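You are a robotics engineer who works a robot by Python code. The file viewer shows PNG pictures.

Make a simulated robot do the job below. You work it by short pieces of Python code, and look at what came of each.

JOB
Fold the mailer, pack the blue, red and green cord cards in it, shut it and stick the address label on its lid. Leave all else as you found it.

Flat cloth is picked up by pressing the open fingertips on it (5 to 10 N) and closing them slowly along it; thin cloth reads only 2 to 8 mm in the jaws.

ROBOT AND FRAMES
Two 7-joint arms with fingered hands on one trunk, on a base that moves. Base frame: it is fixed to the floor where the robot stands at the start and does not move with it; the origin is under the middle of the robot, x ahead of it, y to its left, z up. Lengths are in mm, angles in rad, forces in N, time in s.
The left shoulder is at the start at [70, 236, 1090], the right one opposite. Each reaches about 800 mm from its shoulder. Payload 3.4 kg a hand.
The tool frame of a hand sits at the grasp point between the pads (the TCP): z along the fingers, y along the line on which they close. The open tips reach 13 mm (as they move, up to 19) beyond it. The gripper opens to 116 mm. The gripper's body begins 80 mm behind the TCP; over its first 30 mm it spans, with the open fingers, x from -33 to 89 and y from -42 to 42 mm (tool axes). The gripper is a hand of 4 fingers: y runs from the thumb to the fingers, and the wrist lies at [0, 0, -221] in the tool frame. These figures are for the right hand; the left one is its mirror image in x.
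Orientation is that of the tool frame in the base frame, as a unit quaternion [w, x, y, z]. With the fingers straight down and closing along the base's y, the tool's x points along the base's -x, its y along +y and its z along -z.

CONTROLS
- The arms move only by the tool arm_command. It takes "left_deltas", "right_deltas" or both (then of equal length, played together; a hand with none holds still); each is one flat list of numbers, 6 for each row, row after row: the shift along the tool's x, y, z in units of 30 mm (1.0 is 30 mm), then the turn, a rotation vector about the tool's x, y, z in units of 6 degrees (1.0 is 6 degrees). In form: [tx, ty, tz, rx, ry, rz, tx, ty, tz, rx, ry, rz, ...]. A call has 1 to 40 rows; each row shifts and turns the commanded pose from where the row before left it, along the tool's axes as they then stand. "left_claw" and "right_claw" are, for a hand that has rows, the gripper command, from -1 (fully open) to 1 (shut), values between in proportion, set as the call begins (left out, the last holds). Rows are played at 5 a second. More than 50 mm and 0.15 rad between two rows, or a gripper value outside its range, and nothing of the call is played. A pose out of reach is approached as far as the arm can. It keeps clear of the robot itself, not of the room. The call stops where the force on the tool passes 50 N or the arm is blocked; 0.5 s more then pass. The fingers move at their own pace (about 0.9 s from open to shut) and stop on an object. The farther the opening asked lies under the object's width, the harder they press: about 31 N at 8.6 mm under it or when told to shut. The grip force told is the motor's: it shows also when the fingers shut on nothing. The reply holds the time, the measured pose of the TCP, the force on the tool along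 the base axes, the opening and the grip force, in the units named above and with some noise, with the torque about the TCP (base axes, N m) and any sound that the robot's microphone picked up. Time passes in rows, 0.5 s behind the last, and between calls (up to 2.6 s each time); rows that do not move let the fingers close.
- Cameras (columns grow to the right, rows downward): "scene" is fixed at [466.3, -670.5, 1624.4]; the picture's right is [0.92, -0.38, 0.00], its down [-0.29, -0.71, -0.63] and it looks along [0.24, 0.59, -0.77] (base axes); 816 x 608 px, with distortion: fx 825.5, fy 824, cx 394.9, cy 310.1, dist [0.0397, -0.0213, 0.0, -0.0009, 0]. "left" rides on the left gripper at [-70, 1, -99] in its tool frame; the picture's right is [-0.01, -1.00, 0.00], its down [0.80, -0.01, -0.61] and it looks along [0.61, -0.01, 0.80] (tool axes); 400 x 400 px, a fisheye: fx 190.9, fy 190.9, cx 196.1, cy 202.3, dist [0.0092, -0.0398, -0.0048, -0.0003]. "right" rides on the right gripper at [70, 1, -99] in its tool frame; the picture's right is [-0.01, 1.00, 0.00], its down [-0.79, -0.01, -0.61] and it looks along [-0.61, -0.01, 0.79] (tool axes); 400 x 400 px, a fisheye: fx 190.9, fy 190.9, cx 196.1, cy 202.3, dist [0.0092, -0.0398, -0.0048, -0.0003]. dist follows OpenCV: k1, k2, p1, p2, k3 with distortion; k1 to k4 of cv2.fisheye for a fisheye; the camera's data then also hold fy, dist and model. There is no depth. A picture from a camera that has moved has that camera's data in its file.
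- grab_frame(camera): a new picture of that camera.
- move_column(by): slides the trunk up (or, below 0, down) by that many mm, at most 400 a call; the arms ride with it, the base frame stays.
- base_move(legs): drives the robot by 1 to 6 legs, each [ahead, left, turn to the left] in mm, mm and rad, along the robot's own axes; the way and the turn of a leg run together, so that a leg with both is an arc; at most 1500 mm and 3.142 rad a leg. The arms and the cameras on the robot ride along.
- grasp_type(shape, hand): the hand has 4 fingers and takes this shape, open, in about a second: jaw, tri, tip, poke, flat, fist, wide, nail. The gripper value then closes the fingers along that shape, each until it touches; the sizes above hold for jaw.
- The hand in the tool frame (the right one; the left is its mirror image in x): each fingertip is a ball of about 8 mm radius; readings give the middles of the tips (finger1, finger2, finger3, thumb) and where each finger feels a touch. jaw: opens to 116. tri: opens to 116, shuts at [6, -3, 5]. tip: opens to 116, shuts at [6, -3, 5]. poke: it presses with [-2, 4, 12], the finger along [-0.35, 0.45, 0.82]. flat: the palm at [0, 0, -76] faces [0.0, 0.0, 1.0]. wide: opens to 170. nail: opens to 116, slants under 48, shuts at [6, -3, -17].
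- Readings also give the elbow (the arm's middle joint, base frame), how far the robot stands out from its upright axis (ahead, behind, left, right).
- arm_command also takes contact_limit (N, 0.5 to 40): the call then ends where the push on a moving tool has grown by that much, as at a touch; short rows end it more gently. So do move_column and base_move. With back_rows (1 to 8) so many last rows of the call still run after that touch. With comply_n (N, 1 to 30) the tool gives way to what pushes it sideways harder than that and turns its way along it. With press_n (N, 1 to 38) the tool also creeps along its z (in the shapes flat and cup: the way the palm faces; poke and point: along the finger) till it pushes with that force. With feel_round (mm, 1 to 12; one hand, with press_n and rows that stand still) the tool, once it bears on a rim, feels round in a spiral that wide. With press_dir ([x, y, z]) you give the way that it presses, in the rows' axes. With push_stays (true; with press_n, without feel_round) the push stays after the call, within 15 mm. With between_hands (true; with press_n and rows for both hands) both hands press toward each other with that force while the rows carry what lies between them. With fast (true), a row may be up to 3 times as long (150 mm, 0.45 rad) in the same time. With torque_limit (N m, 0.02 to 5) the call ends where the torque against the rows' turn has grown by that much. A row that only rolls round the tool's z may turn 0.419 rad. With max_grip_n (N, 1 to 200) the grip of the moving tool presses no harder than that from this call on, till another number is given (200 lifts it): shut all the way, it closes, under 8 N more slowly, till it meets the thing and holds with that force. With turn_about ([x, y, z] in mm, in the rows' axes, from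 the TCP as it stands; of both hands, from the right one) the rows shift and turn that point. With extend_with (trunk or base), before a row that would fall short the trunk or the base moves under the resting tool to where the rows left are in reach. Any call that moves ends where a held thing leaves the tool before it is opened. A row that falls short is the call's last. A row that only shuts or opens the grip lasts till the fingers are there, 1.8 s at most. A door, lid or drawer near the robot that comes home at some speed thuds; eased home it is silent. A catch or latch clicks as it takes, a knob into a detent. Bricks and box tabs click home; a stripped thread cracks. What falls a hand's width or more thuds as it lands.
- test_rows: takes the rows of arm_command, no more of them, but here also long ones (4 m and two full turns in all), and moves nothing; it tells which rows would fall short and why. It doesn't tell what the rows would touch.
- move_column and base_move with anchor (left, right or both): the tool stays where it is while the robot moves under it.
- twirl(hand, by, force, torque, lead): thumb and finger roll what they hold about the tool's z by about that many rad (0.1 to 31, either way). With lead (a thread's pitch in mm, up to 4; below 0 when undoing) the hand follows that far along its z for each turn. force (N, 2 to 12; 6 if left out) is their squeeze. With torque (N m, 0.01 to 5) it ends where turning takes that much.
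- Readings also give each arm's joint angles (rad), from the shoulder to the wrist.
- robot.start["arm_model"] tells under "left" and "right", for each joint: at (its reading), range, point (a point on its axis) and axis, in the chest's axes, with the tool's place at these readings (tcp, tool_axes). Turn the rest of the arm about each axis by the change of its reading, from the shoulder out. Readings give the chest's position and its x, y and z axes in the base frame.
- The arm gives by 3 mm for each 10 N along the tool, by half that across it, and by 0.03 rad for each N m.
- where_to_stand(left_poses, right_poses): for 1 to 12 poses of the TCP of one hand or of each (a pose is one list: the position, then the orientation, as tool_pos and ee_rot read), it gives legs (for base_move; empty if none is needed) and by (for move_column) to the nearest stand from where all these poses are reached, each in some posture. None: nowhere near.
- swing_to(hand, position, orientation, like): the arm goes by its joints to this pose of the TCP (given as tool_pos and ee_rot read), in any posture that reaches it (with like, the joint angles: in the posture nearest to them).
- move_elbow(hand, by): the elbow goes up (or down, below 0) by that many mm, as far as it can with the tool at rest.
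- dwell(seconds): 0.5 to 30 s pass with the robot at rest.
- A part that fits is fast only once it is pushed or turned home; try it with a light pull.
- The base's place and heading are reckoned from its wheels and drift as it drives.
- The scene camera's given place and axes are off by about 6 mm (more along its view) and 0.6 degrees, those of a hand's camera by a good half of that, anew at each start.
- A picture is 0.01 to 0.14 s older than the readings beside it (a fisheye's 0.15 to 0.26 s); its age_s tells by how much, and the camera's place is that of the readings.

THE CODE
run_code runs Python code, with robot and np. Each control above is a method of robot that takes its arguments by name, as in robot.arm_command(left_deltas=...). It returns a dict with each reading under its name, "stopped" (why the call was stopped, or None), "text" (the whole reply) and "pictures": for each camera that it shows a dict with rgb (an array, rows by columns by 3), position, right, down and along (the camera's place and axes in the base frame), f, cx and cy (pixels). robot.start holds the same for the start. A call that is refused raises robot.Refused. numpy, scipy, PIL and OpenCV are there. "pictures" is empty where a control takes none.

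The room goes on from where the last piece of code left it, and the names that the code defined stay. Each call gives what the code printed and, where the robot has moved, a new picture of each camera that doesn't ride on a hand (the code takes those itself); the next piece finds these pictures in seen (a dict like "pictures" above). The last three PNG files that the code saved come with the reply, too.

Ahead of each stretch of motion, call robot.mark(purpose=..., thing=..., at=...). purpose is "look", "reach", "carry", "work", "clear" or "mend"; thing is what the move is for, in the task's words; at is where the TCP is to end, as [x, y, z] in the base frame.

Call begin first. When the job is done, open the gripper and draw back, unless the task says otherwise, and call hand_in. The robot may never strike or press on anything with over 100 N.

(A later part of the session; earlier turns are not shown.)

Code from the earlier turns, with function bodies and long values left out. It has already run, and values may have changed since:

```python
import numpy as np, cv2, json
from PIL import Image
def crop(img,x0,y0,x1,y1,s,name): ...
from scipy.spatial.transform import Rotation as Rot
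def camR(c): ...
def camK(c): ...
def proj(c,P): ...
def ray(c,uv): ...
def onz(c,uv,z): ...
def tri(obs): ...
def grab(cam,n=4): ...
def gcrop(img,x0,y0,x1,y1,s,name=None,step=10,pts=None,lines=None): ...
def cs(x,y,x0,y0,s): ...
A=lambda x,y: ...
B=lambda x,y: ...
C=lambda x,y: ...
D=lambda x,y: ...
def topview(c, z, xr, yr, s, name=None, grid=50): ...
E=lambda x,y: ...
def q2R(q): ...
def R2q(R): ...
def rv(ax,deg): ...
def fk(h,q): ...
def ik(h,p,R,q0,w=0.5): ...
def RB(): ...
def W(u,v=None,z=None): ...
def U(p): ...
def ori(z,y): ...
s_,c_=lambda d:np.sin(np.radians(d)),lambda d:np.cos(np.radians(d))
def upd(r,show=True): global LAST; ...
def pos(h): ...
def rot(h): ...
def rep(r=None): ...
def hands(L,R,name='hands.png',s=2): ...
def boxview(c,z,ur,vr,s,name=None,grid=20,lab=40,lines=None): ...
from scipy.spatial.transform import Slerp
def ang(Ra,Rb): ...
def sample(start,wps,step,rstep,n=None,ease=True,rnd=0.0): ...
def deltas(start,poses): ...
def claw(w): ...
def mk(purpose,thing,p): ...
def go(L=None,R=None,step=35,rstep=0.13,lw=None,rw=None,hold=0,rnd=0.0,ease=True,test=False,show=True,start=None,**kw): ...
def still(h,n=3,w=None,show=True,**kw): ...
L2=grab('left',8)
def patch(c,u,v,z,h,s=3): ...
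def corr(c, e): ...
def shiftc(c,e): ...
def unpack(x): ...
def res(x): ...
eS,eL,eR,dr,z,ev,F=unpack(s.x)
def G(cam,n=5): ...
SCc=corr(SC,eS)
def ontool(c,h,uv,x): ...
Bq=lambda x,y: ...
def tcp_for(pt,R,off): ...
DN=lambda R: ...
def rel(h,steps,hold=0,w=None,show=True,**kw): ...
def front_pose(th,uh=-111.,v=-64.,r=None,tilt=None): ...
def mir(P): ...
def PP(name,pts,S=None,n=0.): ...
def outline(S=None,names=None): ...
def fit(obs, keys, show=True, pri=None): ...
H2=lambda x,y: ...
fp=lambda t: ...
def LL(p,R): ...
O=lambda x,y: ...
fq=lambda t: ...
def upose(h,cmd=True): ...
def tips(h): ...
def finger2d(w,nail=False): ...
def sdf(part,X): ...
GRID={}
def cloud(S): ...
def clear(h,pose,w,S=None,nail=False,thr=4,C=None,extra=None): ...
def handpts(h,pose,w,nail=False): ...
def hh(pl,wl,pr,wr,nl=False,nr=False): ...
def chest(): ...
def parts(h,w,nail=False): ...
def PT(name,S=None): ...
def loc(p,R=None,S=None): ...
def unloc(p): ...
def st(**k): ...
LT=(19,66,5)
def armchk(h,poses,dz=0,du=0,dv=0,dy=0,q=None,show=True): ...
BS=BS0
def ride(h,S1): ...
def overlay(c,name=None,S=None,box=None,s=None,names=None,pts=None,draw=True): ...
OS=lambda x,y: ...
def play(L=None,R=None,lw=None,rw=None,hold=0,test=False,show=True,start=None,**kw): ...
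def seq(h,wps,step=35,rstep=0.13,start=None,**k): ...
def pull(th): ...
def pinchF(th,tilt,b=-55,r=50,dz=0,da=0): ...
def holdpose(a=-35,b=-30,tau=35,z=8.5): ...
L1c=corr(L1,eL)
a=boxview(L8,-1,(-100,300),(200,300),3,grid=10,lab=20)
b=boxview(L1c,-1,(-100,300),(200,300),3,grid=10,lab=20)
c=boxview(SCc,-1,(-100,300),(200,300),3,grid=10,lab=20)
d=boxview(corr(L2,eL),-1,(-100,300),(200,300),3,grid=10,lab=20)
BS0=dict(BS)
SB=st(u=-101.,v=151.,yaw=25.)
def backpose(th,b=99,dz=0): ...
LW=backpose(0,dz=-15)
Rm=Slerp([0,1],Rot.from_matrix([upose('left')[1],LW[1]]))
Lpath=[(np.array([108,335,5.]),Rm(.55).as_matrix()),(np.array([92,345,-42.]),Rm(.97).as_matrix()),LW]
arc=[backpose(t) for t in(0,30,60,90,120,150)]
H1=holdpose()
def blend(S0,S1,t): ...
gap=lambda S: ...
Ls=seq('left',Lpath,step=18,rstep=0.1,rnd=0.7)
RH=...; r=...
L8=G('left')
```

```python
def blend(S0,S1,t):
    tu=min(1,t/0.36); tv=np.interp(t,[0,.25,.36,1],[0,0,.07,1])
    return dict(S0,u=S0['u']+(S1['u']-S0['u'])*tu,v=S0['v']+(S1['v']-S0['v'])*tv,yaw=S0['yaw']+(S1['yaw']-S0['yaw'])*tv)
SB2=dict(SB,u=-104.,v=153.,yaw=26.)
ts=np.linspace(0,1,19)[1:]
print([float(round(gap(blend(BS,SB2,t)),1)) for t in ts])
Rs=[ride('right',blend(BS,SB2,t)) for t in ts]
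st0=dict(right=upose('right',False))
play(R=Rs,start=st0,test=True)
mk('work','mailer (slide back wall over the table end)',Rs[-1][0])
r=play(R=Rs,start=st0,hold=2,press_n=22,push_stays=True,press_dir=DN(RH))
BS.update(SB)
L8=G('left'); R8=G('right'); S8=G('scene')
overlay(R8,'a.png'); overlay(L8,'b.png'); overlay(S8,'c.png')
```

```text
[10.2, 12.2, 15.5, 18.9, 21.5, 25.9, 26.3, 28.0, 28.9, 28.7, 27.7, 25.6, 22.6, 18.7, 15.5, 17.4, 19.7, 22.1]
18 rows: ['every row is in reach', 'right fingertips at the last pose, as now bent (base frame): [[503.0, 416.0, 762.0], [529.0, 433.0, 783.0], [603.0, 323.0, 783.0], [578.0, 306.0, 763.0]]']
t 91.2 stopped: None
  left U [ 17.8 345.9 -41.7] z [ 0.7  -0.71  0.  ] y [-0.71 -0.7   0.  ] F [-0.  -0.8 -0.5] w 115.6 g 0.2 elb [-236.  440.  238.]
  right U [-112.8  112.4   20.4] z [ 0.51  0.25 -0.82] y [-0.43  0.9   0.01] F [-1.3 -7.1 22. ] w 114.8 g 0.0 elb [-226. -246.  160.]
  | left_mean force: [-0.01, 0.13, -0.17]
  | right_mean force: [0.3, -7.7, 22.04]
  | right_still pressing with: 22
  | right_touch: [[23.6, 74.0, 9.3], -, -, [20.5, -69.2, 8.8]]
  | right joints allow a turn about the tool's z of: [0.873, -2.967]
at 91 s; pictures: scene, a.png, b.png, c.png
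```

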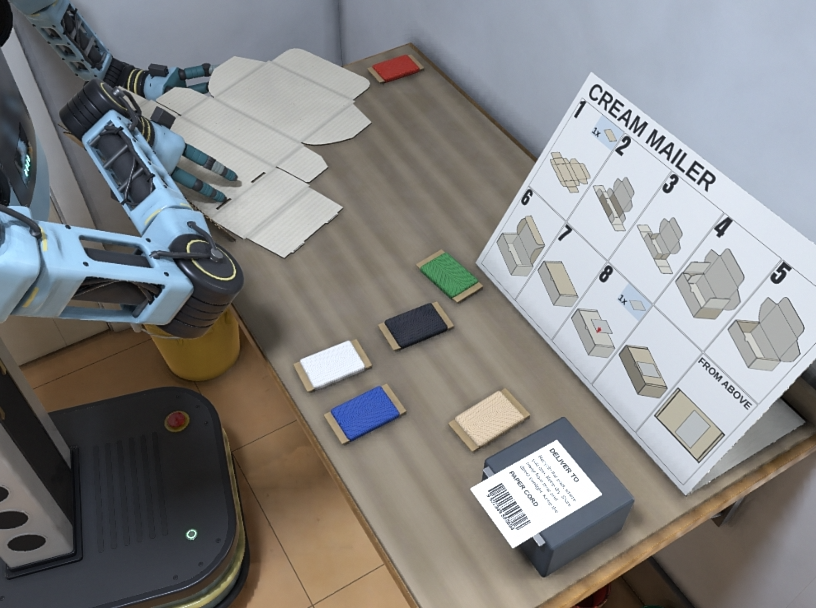

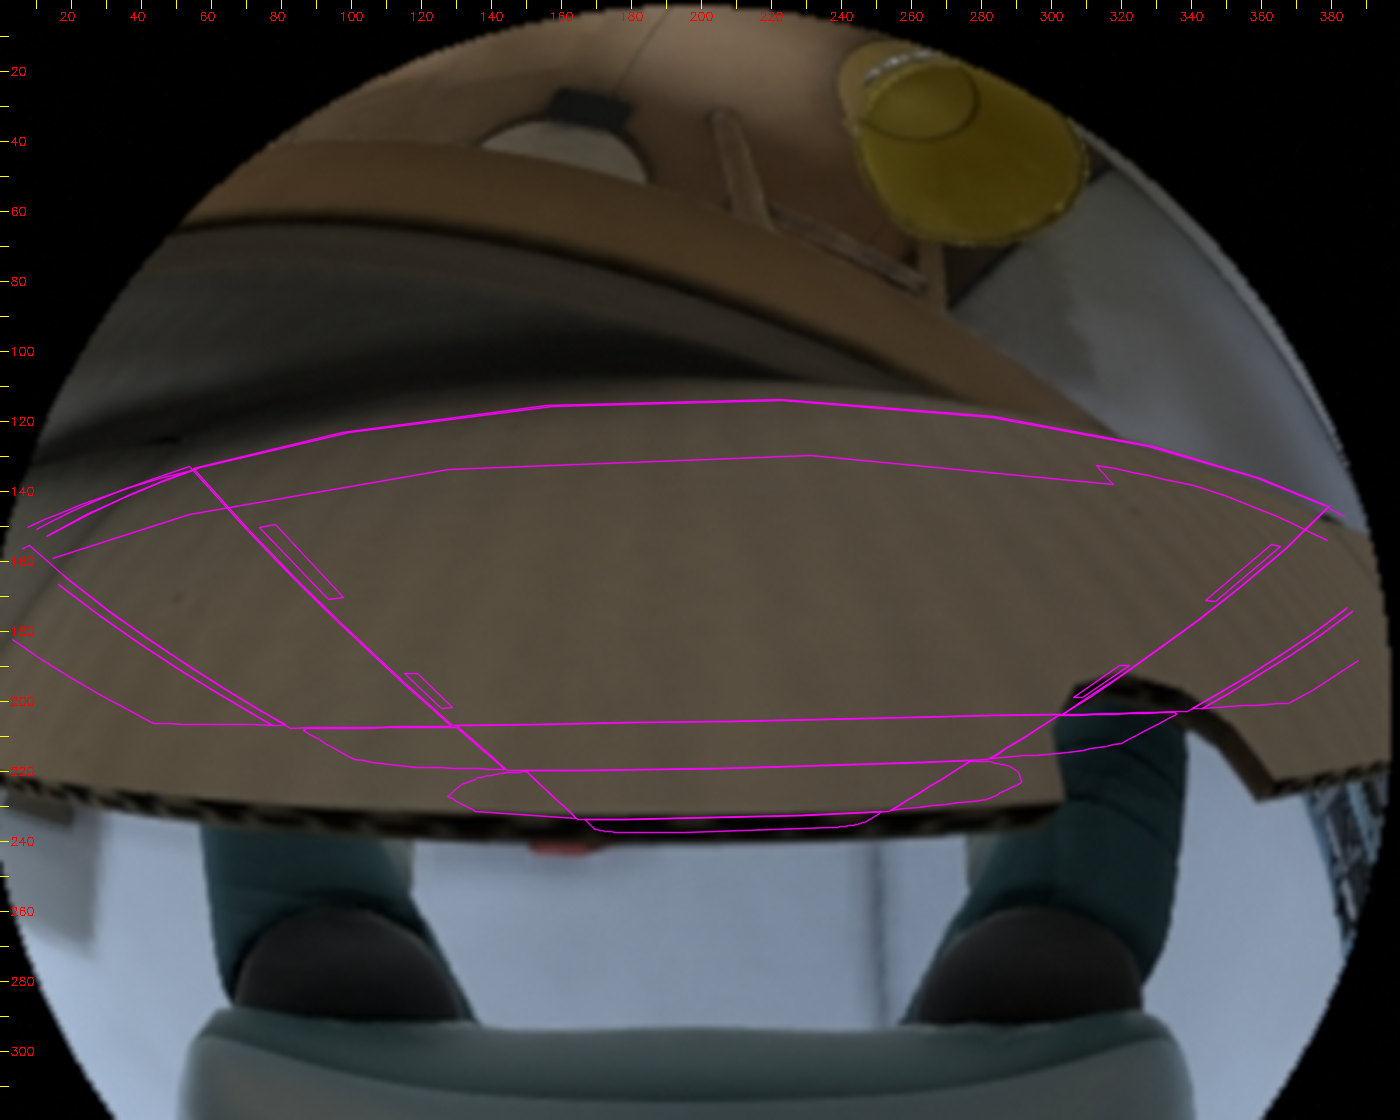

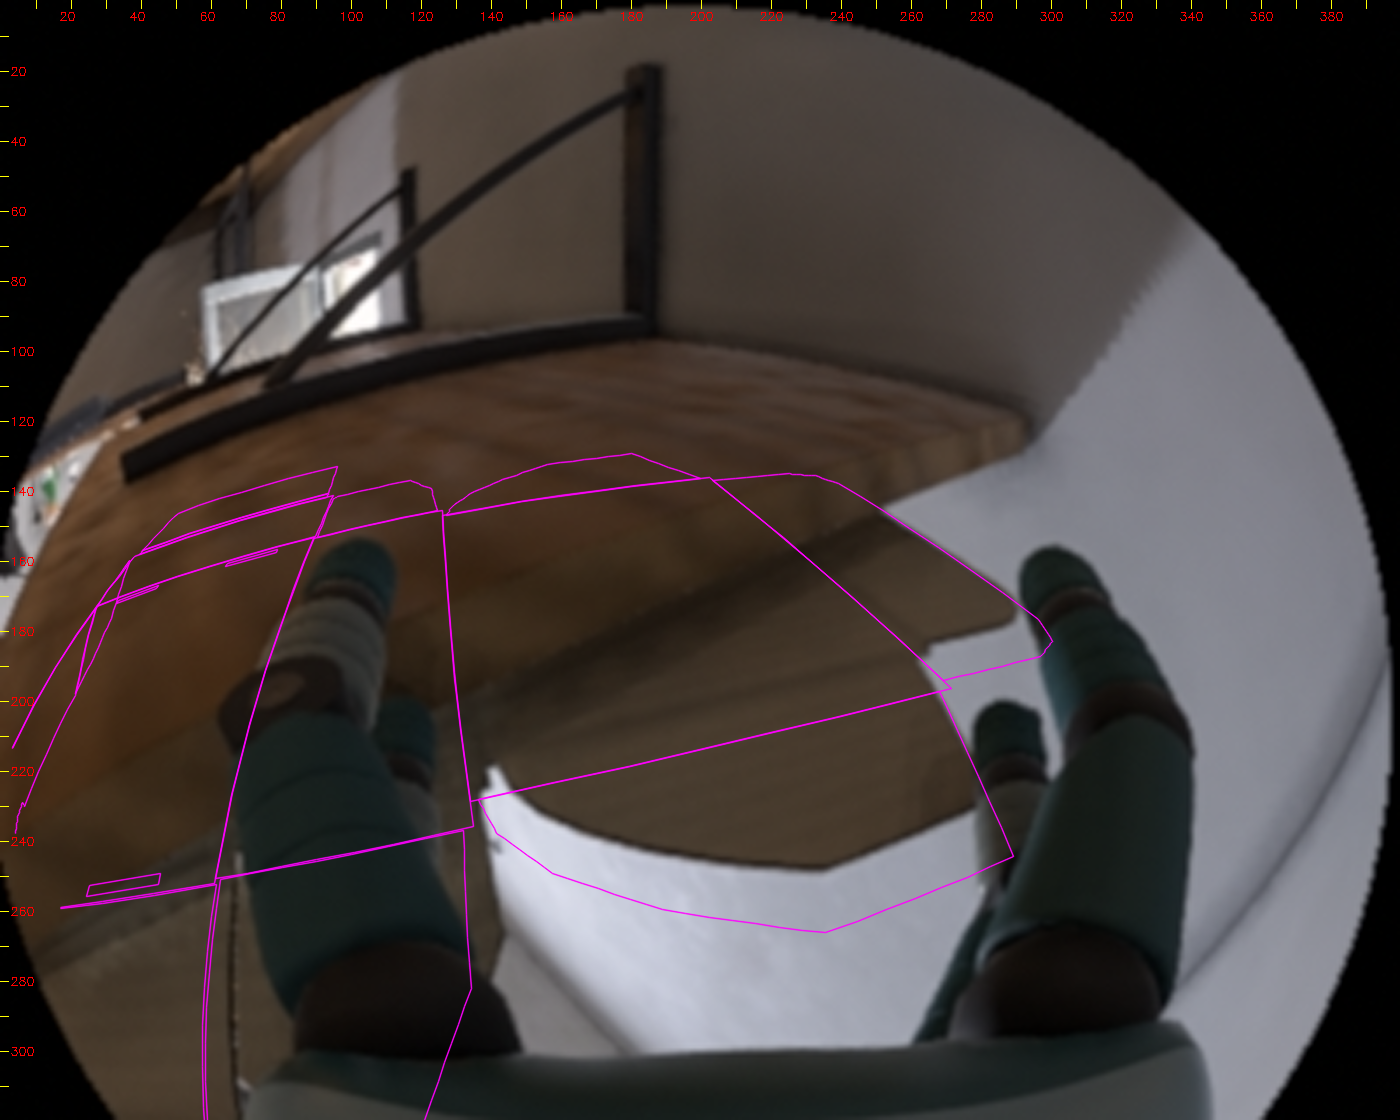

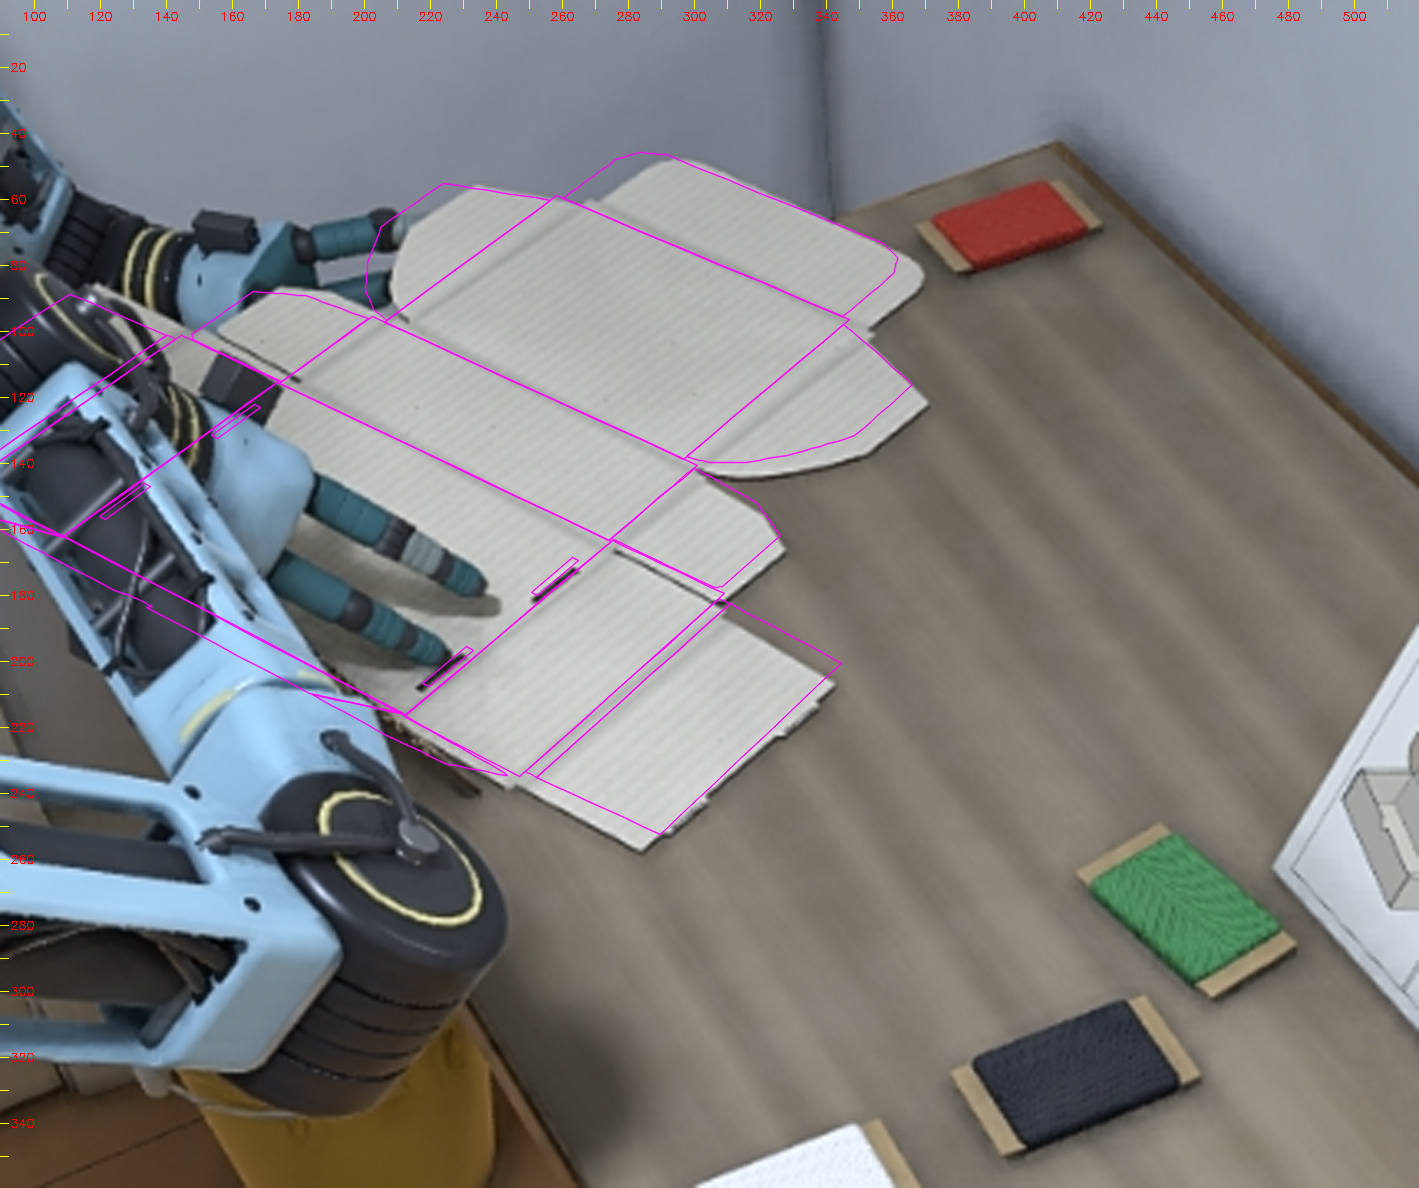

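```python
fit([(S8,OS(556,585),'base',(37.8,-104.8)),(S8,OS(441,673),'base',(-37.8,-104.8)),(S8,OS(835,685),'iR',(66,-253.5)),(S8,OS(641,852),'iR',(-66,-253.5)),(S8,OS(477,186),'wL',(253,159.5)),(S8,OS(929,403),'wR',(253,-159.5)),(S8,OS(300,381),'base',(73,109))],['u','v','yaw'])
fit([(L8,O(826,870),'wL',(203,159.5)),(L8,O(930,643),'T',(279,95.5)),(L8,O(493,767),'lid',(142,101)),(L8,O(239,853),'base',(73,109)),(R8,O(1063,803),'F',(-139.7,-10)),(R8,O(1257,797),'F',(-139.7,10))],['u','v','yaw','F'])
for th in(0,15,30,45,60,90,120,150): print(th,[x for x in clear('left',backpose(th),116,st(B=th),thr=12) if x[1]=='table'][:1],[x for x in clear('left',backpose(th,102),116,st(B=th),thr=12) if x[1]=='table'][:1])
```

```text
{'u': -98.9, 'v': 148.4, 'yaw': 21.9} [0.6 0.6 0.4 0.6 0.4 0.5 0.7]
{'u': -99.7, 'v': 149.2, 'yaw': 21.7, 'F': 63.4} [1.6 2.8 0.5 0.7 0.2 1.4]
0 [(0.9, 'table', 'f2d')] [(3.3, 'table', 'f2d')]
15 [(-1.3, 'table', 'f1d')] [(1.5, 'table', 'f1d')]
30 [(0.8, 'table', 'f1d')] [(3.5, 'table', 'f1d')]
45 [(8.6, 'table', 'f1d')] [(10.4, 'table', 'f1d')]
60 [] []
90 [] []
120 [] []
150 [] []
at 91 s; pictures: none, as the robot has not moved
```

```python
BS.update(u=-99.7,v=148.6,yaw=21.8)
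def backpose(th,b=None,dz=0):
    roll=np.interp(th,[8,30,70,150],[0,14,45,92]); yaw=np.interp(th,[0,25,70,110],[21,17,3,0])
    r=np.interp(th,[0,22,70,150],[61,58,57,52]); b=b or np.interp(th,[20,70],[104.5,98])
    R=rv((0,0,1),yaw)@rv((0,-1,0),roll)@ori((0,-1,0),(-1,0,0))
    pt=np.array([72.8+r*c_(th)+9*s_(th),b,r*s_(th)-9*c_(th)+dz])
    return loc(tcp_for(pt,R,LT),R)
print([[x for x in clear('left',backpose(th),116,st(B=th),thr=12) if x[1]=='table'][:1] for th in range(0,50,8)])
Ls=seq('left',[backpose(0,dz=-4)]+[backpose(t) for t in range(0,101,5)],step=9,rstep=0.09)
print(len(Ls)); play(Ls,test=True); armchk('left',Ls[::4])
mk('work','mailer back wall',Ls[-1][0])
r=play(Ls,hold=3)
BS['B']=100
L8=G('left'); S8=G('scene'); R8=G('right')
overlay(L8,'b.png'); overlay(S8,'c.png'); overlay(R8,'a.png')
```

```text
[[(5.3, 'table', 'f2d')], [(4.2, 'table', 'f1d')], [(5.9, 'table', 'f1d')], [(6.5, 'table', 'f1d')], [(6.3, 'table', 'f1d')], [(8.3, 'table', 'f1d')], []]
23
23 rows: ['every row is in reach', 'left fingertips at the last pose, as now bent (base frame): [[604.0, 542.0, 799.0], [575.0, 525.0, 816.0], [627.0, 555.0, 934.0], [656.0, 572.0, 916.0]]']
  e 0.0 [ 0.03  1.28 -1.26  1.11  0.88  1.41 -1.25] elb [-237.  445.  241.] wr [-133.  504.  -39.]
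  e 0.0 [ 0.06  1.37 -1.25  1.18  0.83  1.39 -1.26] elb [-233.  452.  264.] wr [-112.  510.   -9.]
  e 0.0 [ 0.07  1.48 -1.23  1.29  0.78  1.39 -1.45] elb [-232.  459.  294.] wr [-99. 514.  25.]
  e 0.0 [ 0.09  1.58 -1.21  1.39  0.71  1.4  -1.65] elb [-232.  463.  320.] wr [-88. 514.  56.]
  e 0.0 [ 0.1   1.67 -1.21  1.49  0.64  1.42 -1.87] elb [-234.  465.  345.] wr [-83. 508.  83.]
  e 0.0 [ 0.11  1.77 -1.27  1.64  0.66  1.42 -2.17] elb [-239.  465.  373.] wr [-103.  498.  101.]
t 96.9 stopped: None
  left U [-23.  290.  104.5] z [ 0.39 -0.92 -0.  ] y [-0.41 -0.17 -0.89] F [ 2.7  3.6 -1.3] w 115.3 g 0.1 elb [-238.  460.  381.]
  right U [-112.6  114.7   21.9] z [ 0.5   0.26 -0.82] y [-0.45  0.9   0.01] F [-2.9 -6.  22.9] w 115.6 g 0.0 elb [-222. -248.  160.]
  | left_mean force: [3.12, 2.66, -1.29]
  | left_touch: [-, [24.5, 70.4, 8.8], -, -]
  | right_mean force: [-1.32, -6.84, 21.81]
  | right_still pressing with: 22
  | right_touch: [[22.8, 72.6, 10.2], -, -, [20.6, -66.9, 10.2]]
  | left joints allow a turn about the tool's z of: [0.698, -5.411]
at 97 s; pictures: scene, b.png, c.png, a.png
```

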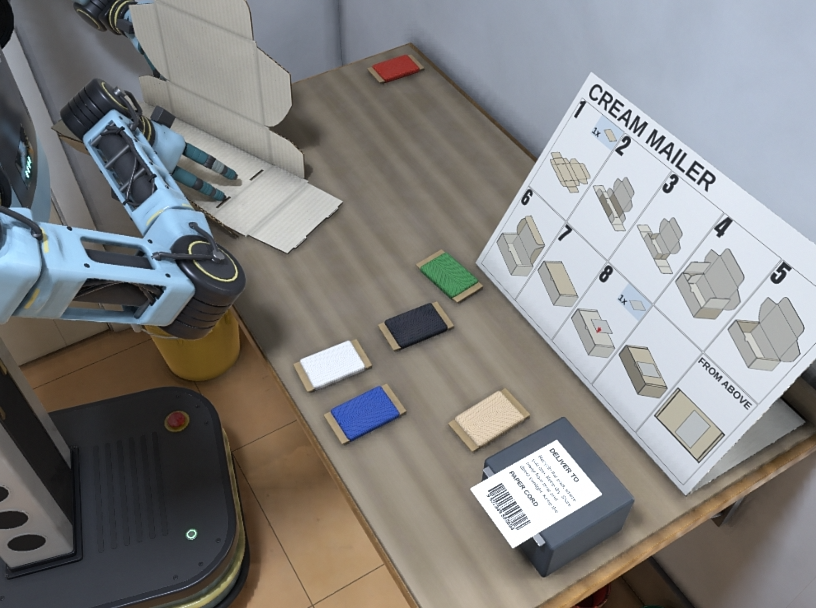

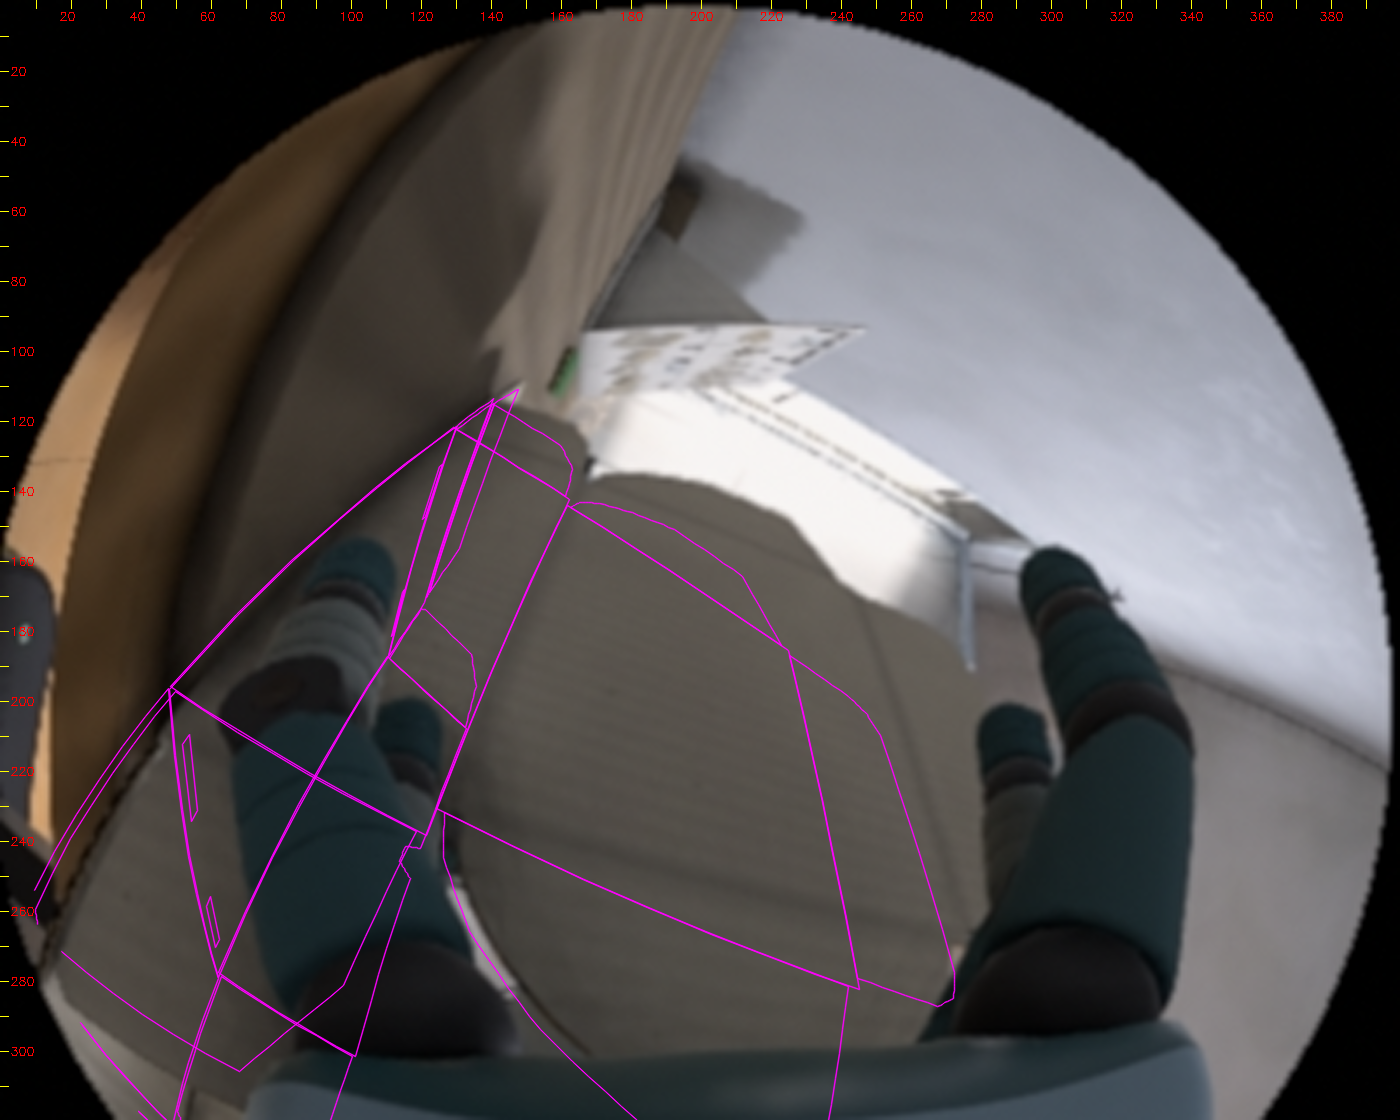

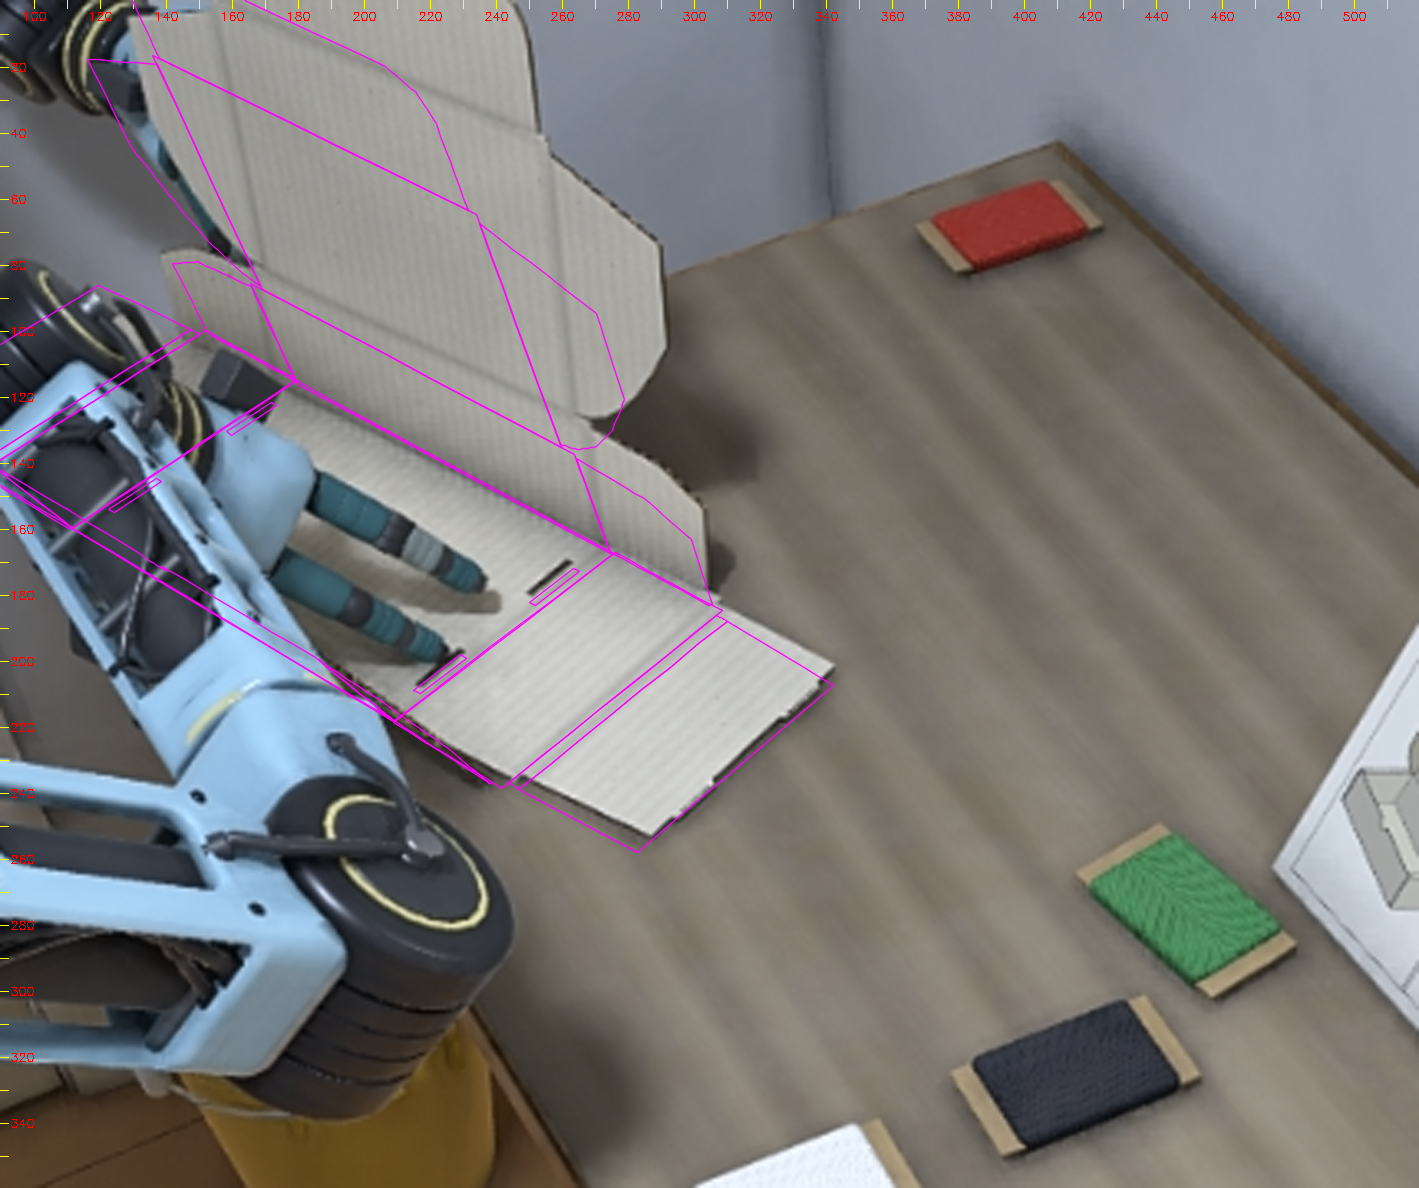

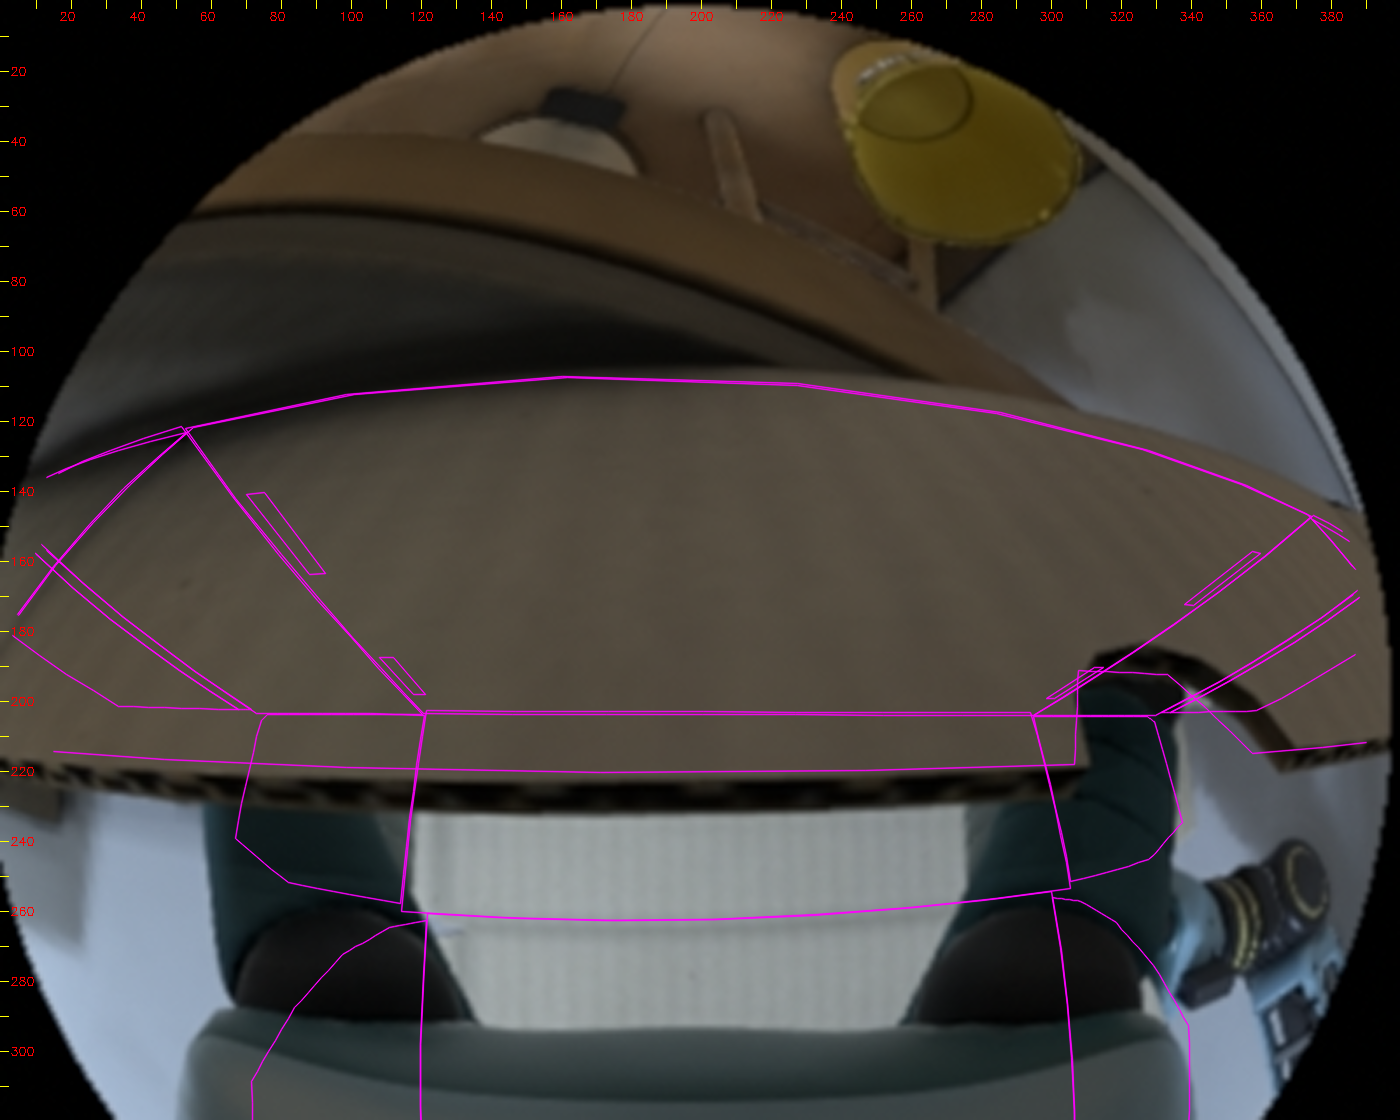

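```python
fit([(S8,OS(550,577),'base',(37.8,-104.8)),(S8,OS(835,668),'iR',(66,-253.5)),(S8,OS(652,835),'iR',(-66,-253.5)),(S8,OS(660,245),'wR',(253,-159.5)),(S8,OS(667,347),'wR',(203,-159.5)),(S8,OS(546,138),'lid',(279,-100)),(S8,OS(578,416),'lid',(141.5,-100)),(S8,OS(235,256),'lid',(141.5,100)),(S8,OS(703,497),'eBR',(122,-175)),(L8,O(592,475),'lid',(141.5,-100)),(L8,O(449,808),'lid',(141.5,100)),(S8,OS(610,549),'base',(73,-109))],['u','v','yaw','B','lid','pit','wR','eBR'])
overlay(S8,'c.png',box=(40,0,380,280),s=4); overlay(L8,'b.png')
print(unloc(tips('left')).round(1),unloc(tips('right')).round(1))
```

```text
{'u': -103.2, 'v': 150.9, 'yaw': 24.7, 'B': 84.9, 'lid': 0.6, 'pit': 0.8, 'wR': 1.2, 'eBR': -1.3} [ 0.2  1.9  1.2  1.1  1.1  1.3  1.1 14.6  4.5  2.4  0.5  5.2]
[[118.3  88.4  36.7]
 [ 85.2  89.   55.9]
 [144.5  87.9 173. ]
 [177.3  86.4 155.2]] [[-39.   36.2   7.6]
 [ -7.8  37.3  29.3]
 [ -2.9 -94.5  27.8]
 [-33.1 -95.    6.2]]
at 97 s; pictures: c.png, b.png
```

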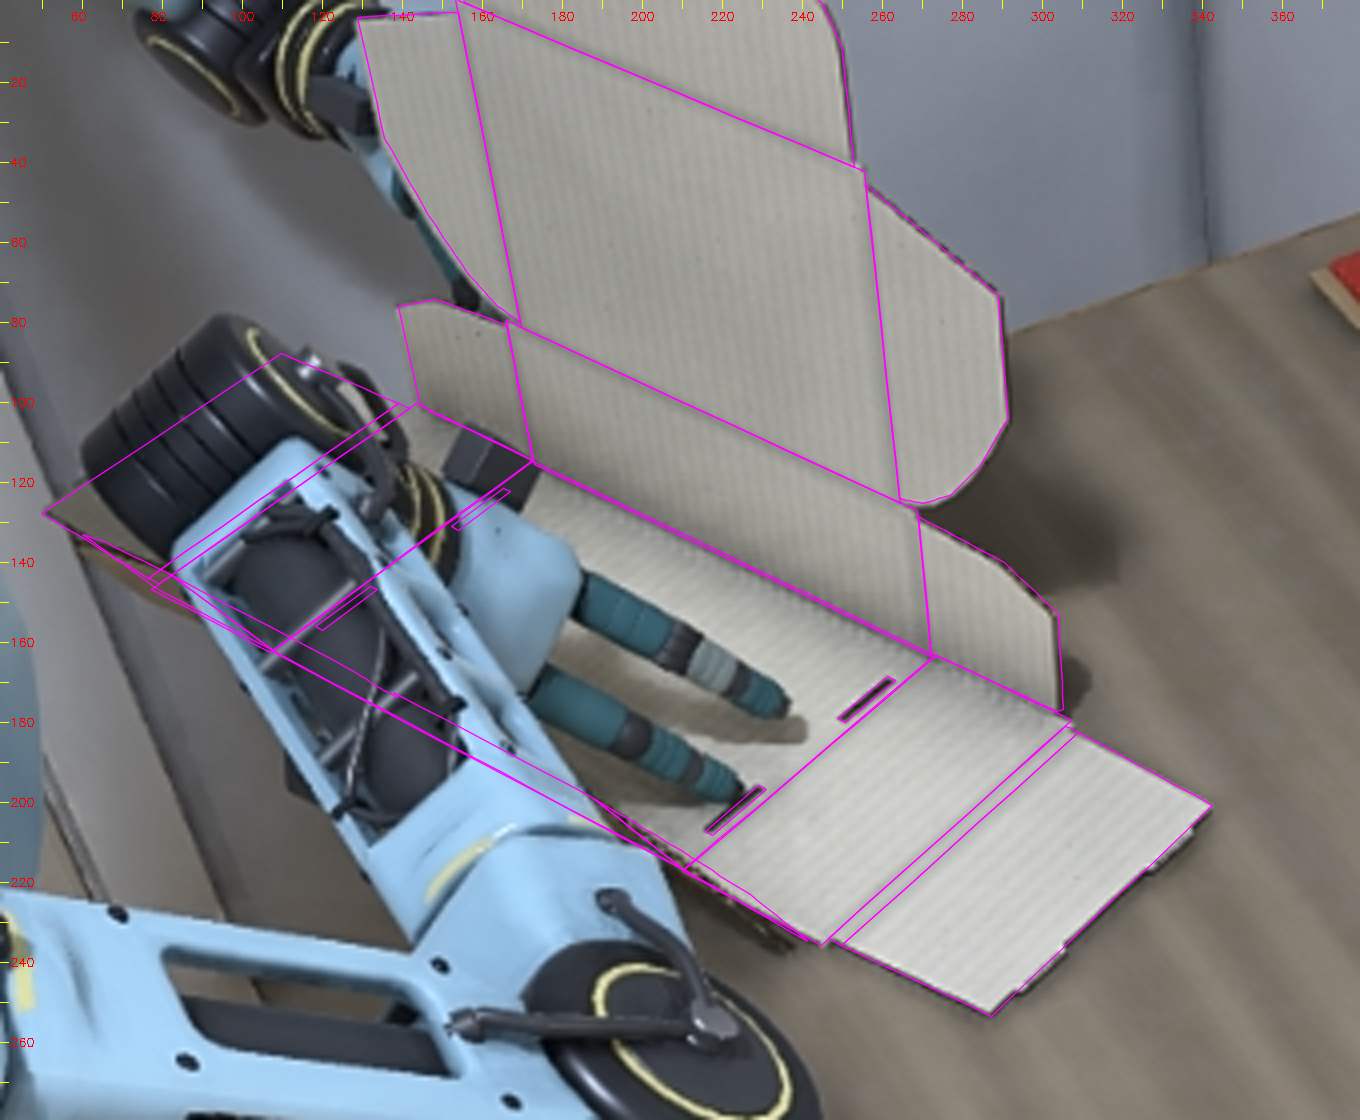

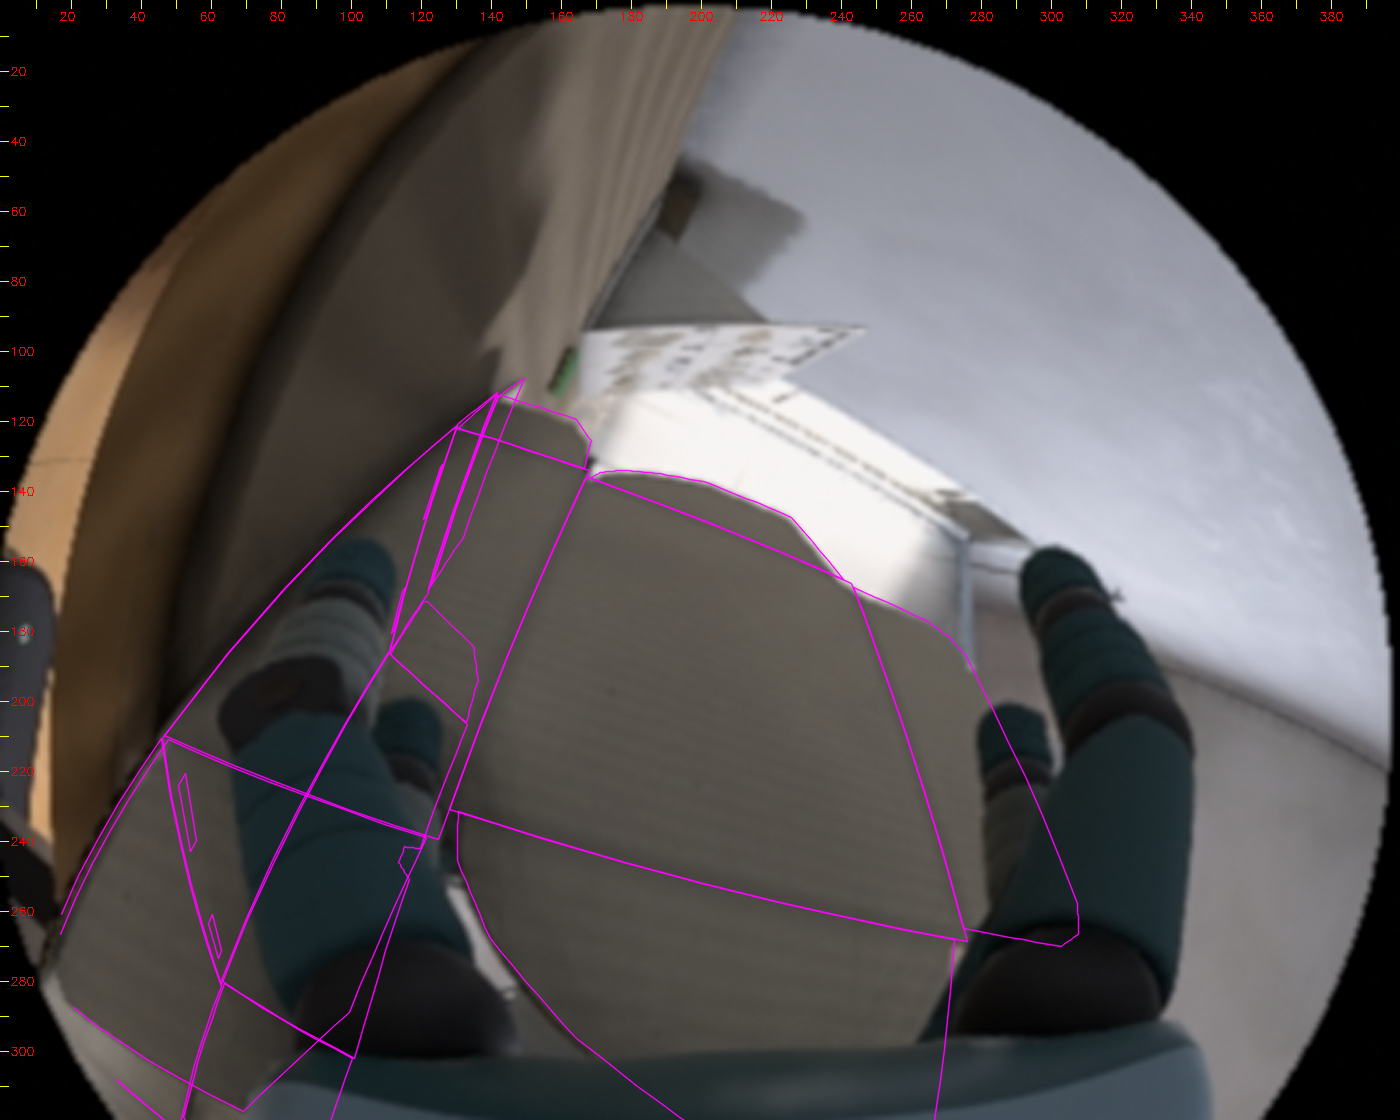

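```python
BS['pit']=0
for F in(46.5,55,63): print(F,proj(S8,W(PP('eFR',[(-122,-175),(-135,-150),(-138.5,-109)],st(F=F)))).round(1).tolist(),proj(S8,W(PP('eFL',[(-122,175),(-135,150),(-77,175)],st(F=F)))).round(1).tolist())
gcrop(S8['rgb'],170,185,260,255,12,'a.png'); gcrop(S8['rgb'],40,110,110,170,12,'b.png')
fit([(R8,O(1090,768),'F',(-139.7,-10)),(R8,O(1281,770),'F',(-139.7,10))],['F'])
print(unloc(U(R8['position'])))
```

```text
46.5 [[222.6, 232.4], [204.2, 223.7], [181.8, 211.0]] [[55.8, 141.2], [60.2, 145.3], [77.6, 147.3]]
55 [[224.7, 227.7], [206.8, 217.8], [184.6, 204.9]] [[57.7, 137.0], [62.6, 139.8], [77.8, 146.9]]
63 [[226.9, 223.4], [209.8, 212.4], [187.8, 199.3]] [[59.9, 133.2], [65.5, 135.0], [78.0, 146.6]]
{'F': 63.2} [1.4 2.5]
[-135.02132228  -32.7872562    67.75889634]
at 97 s; pictures: a.png, b.png
```

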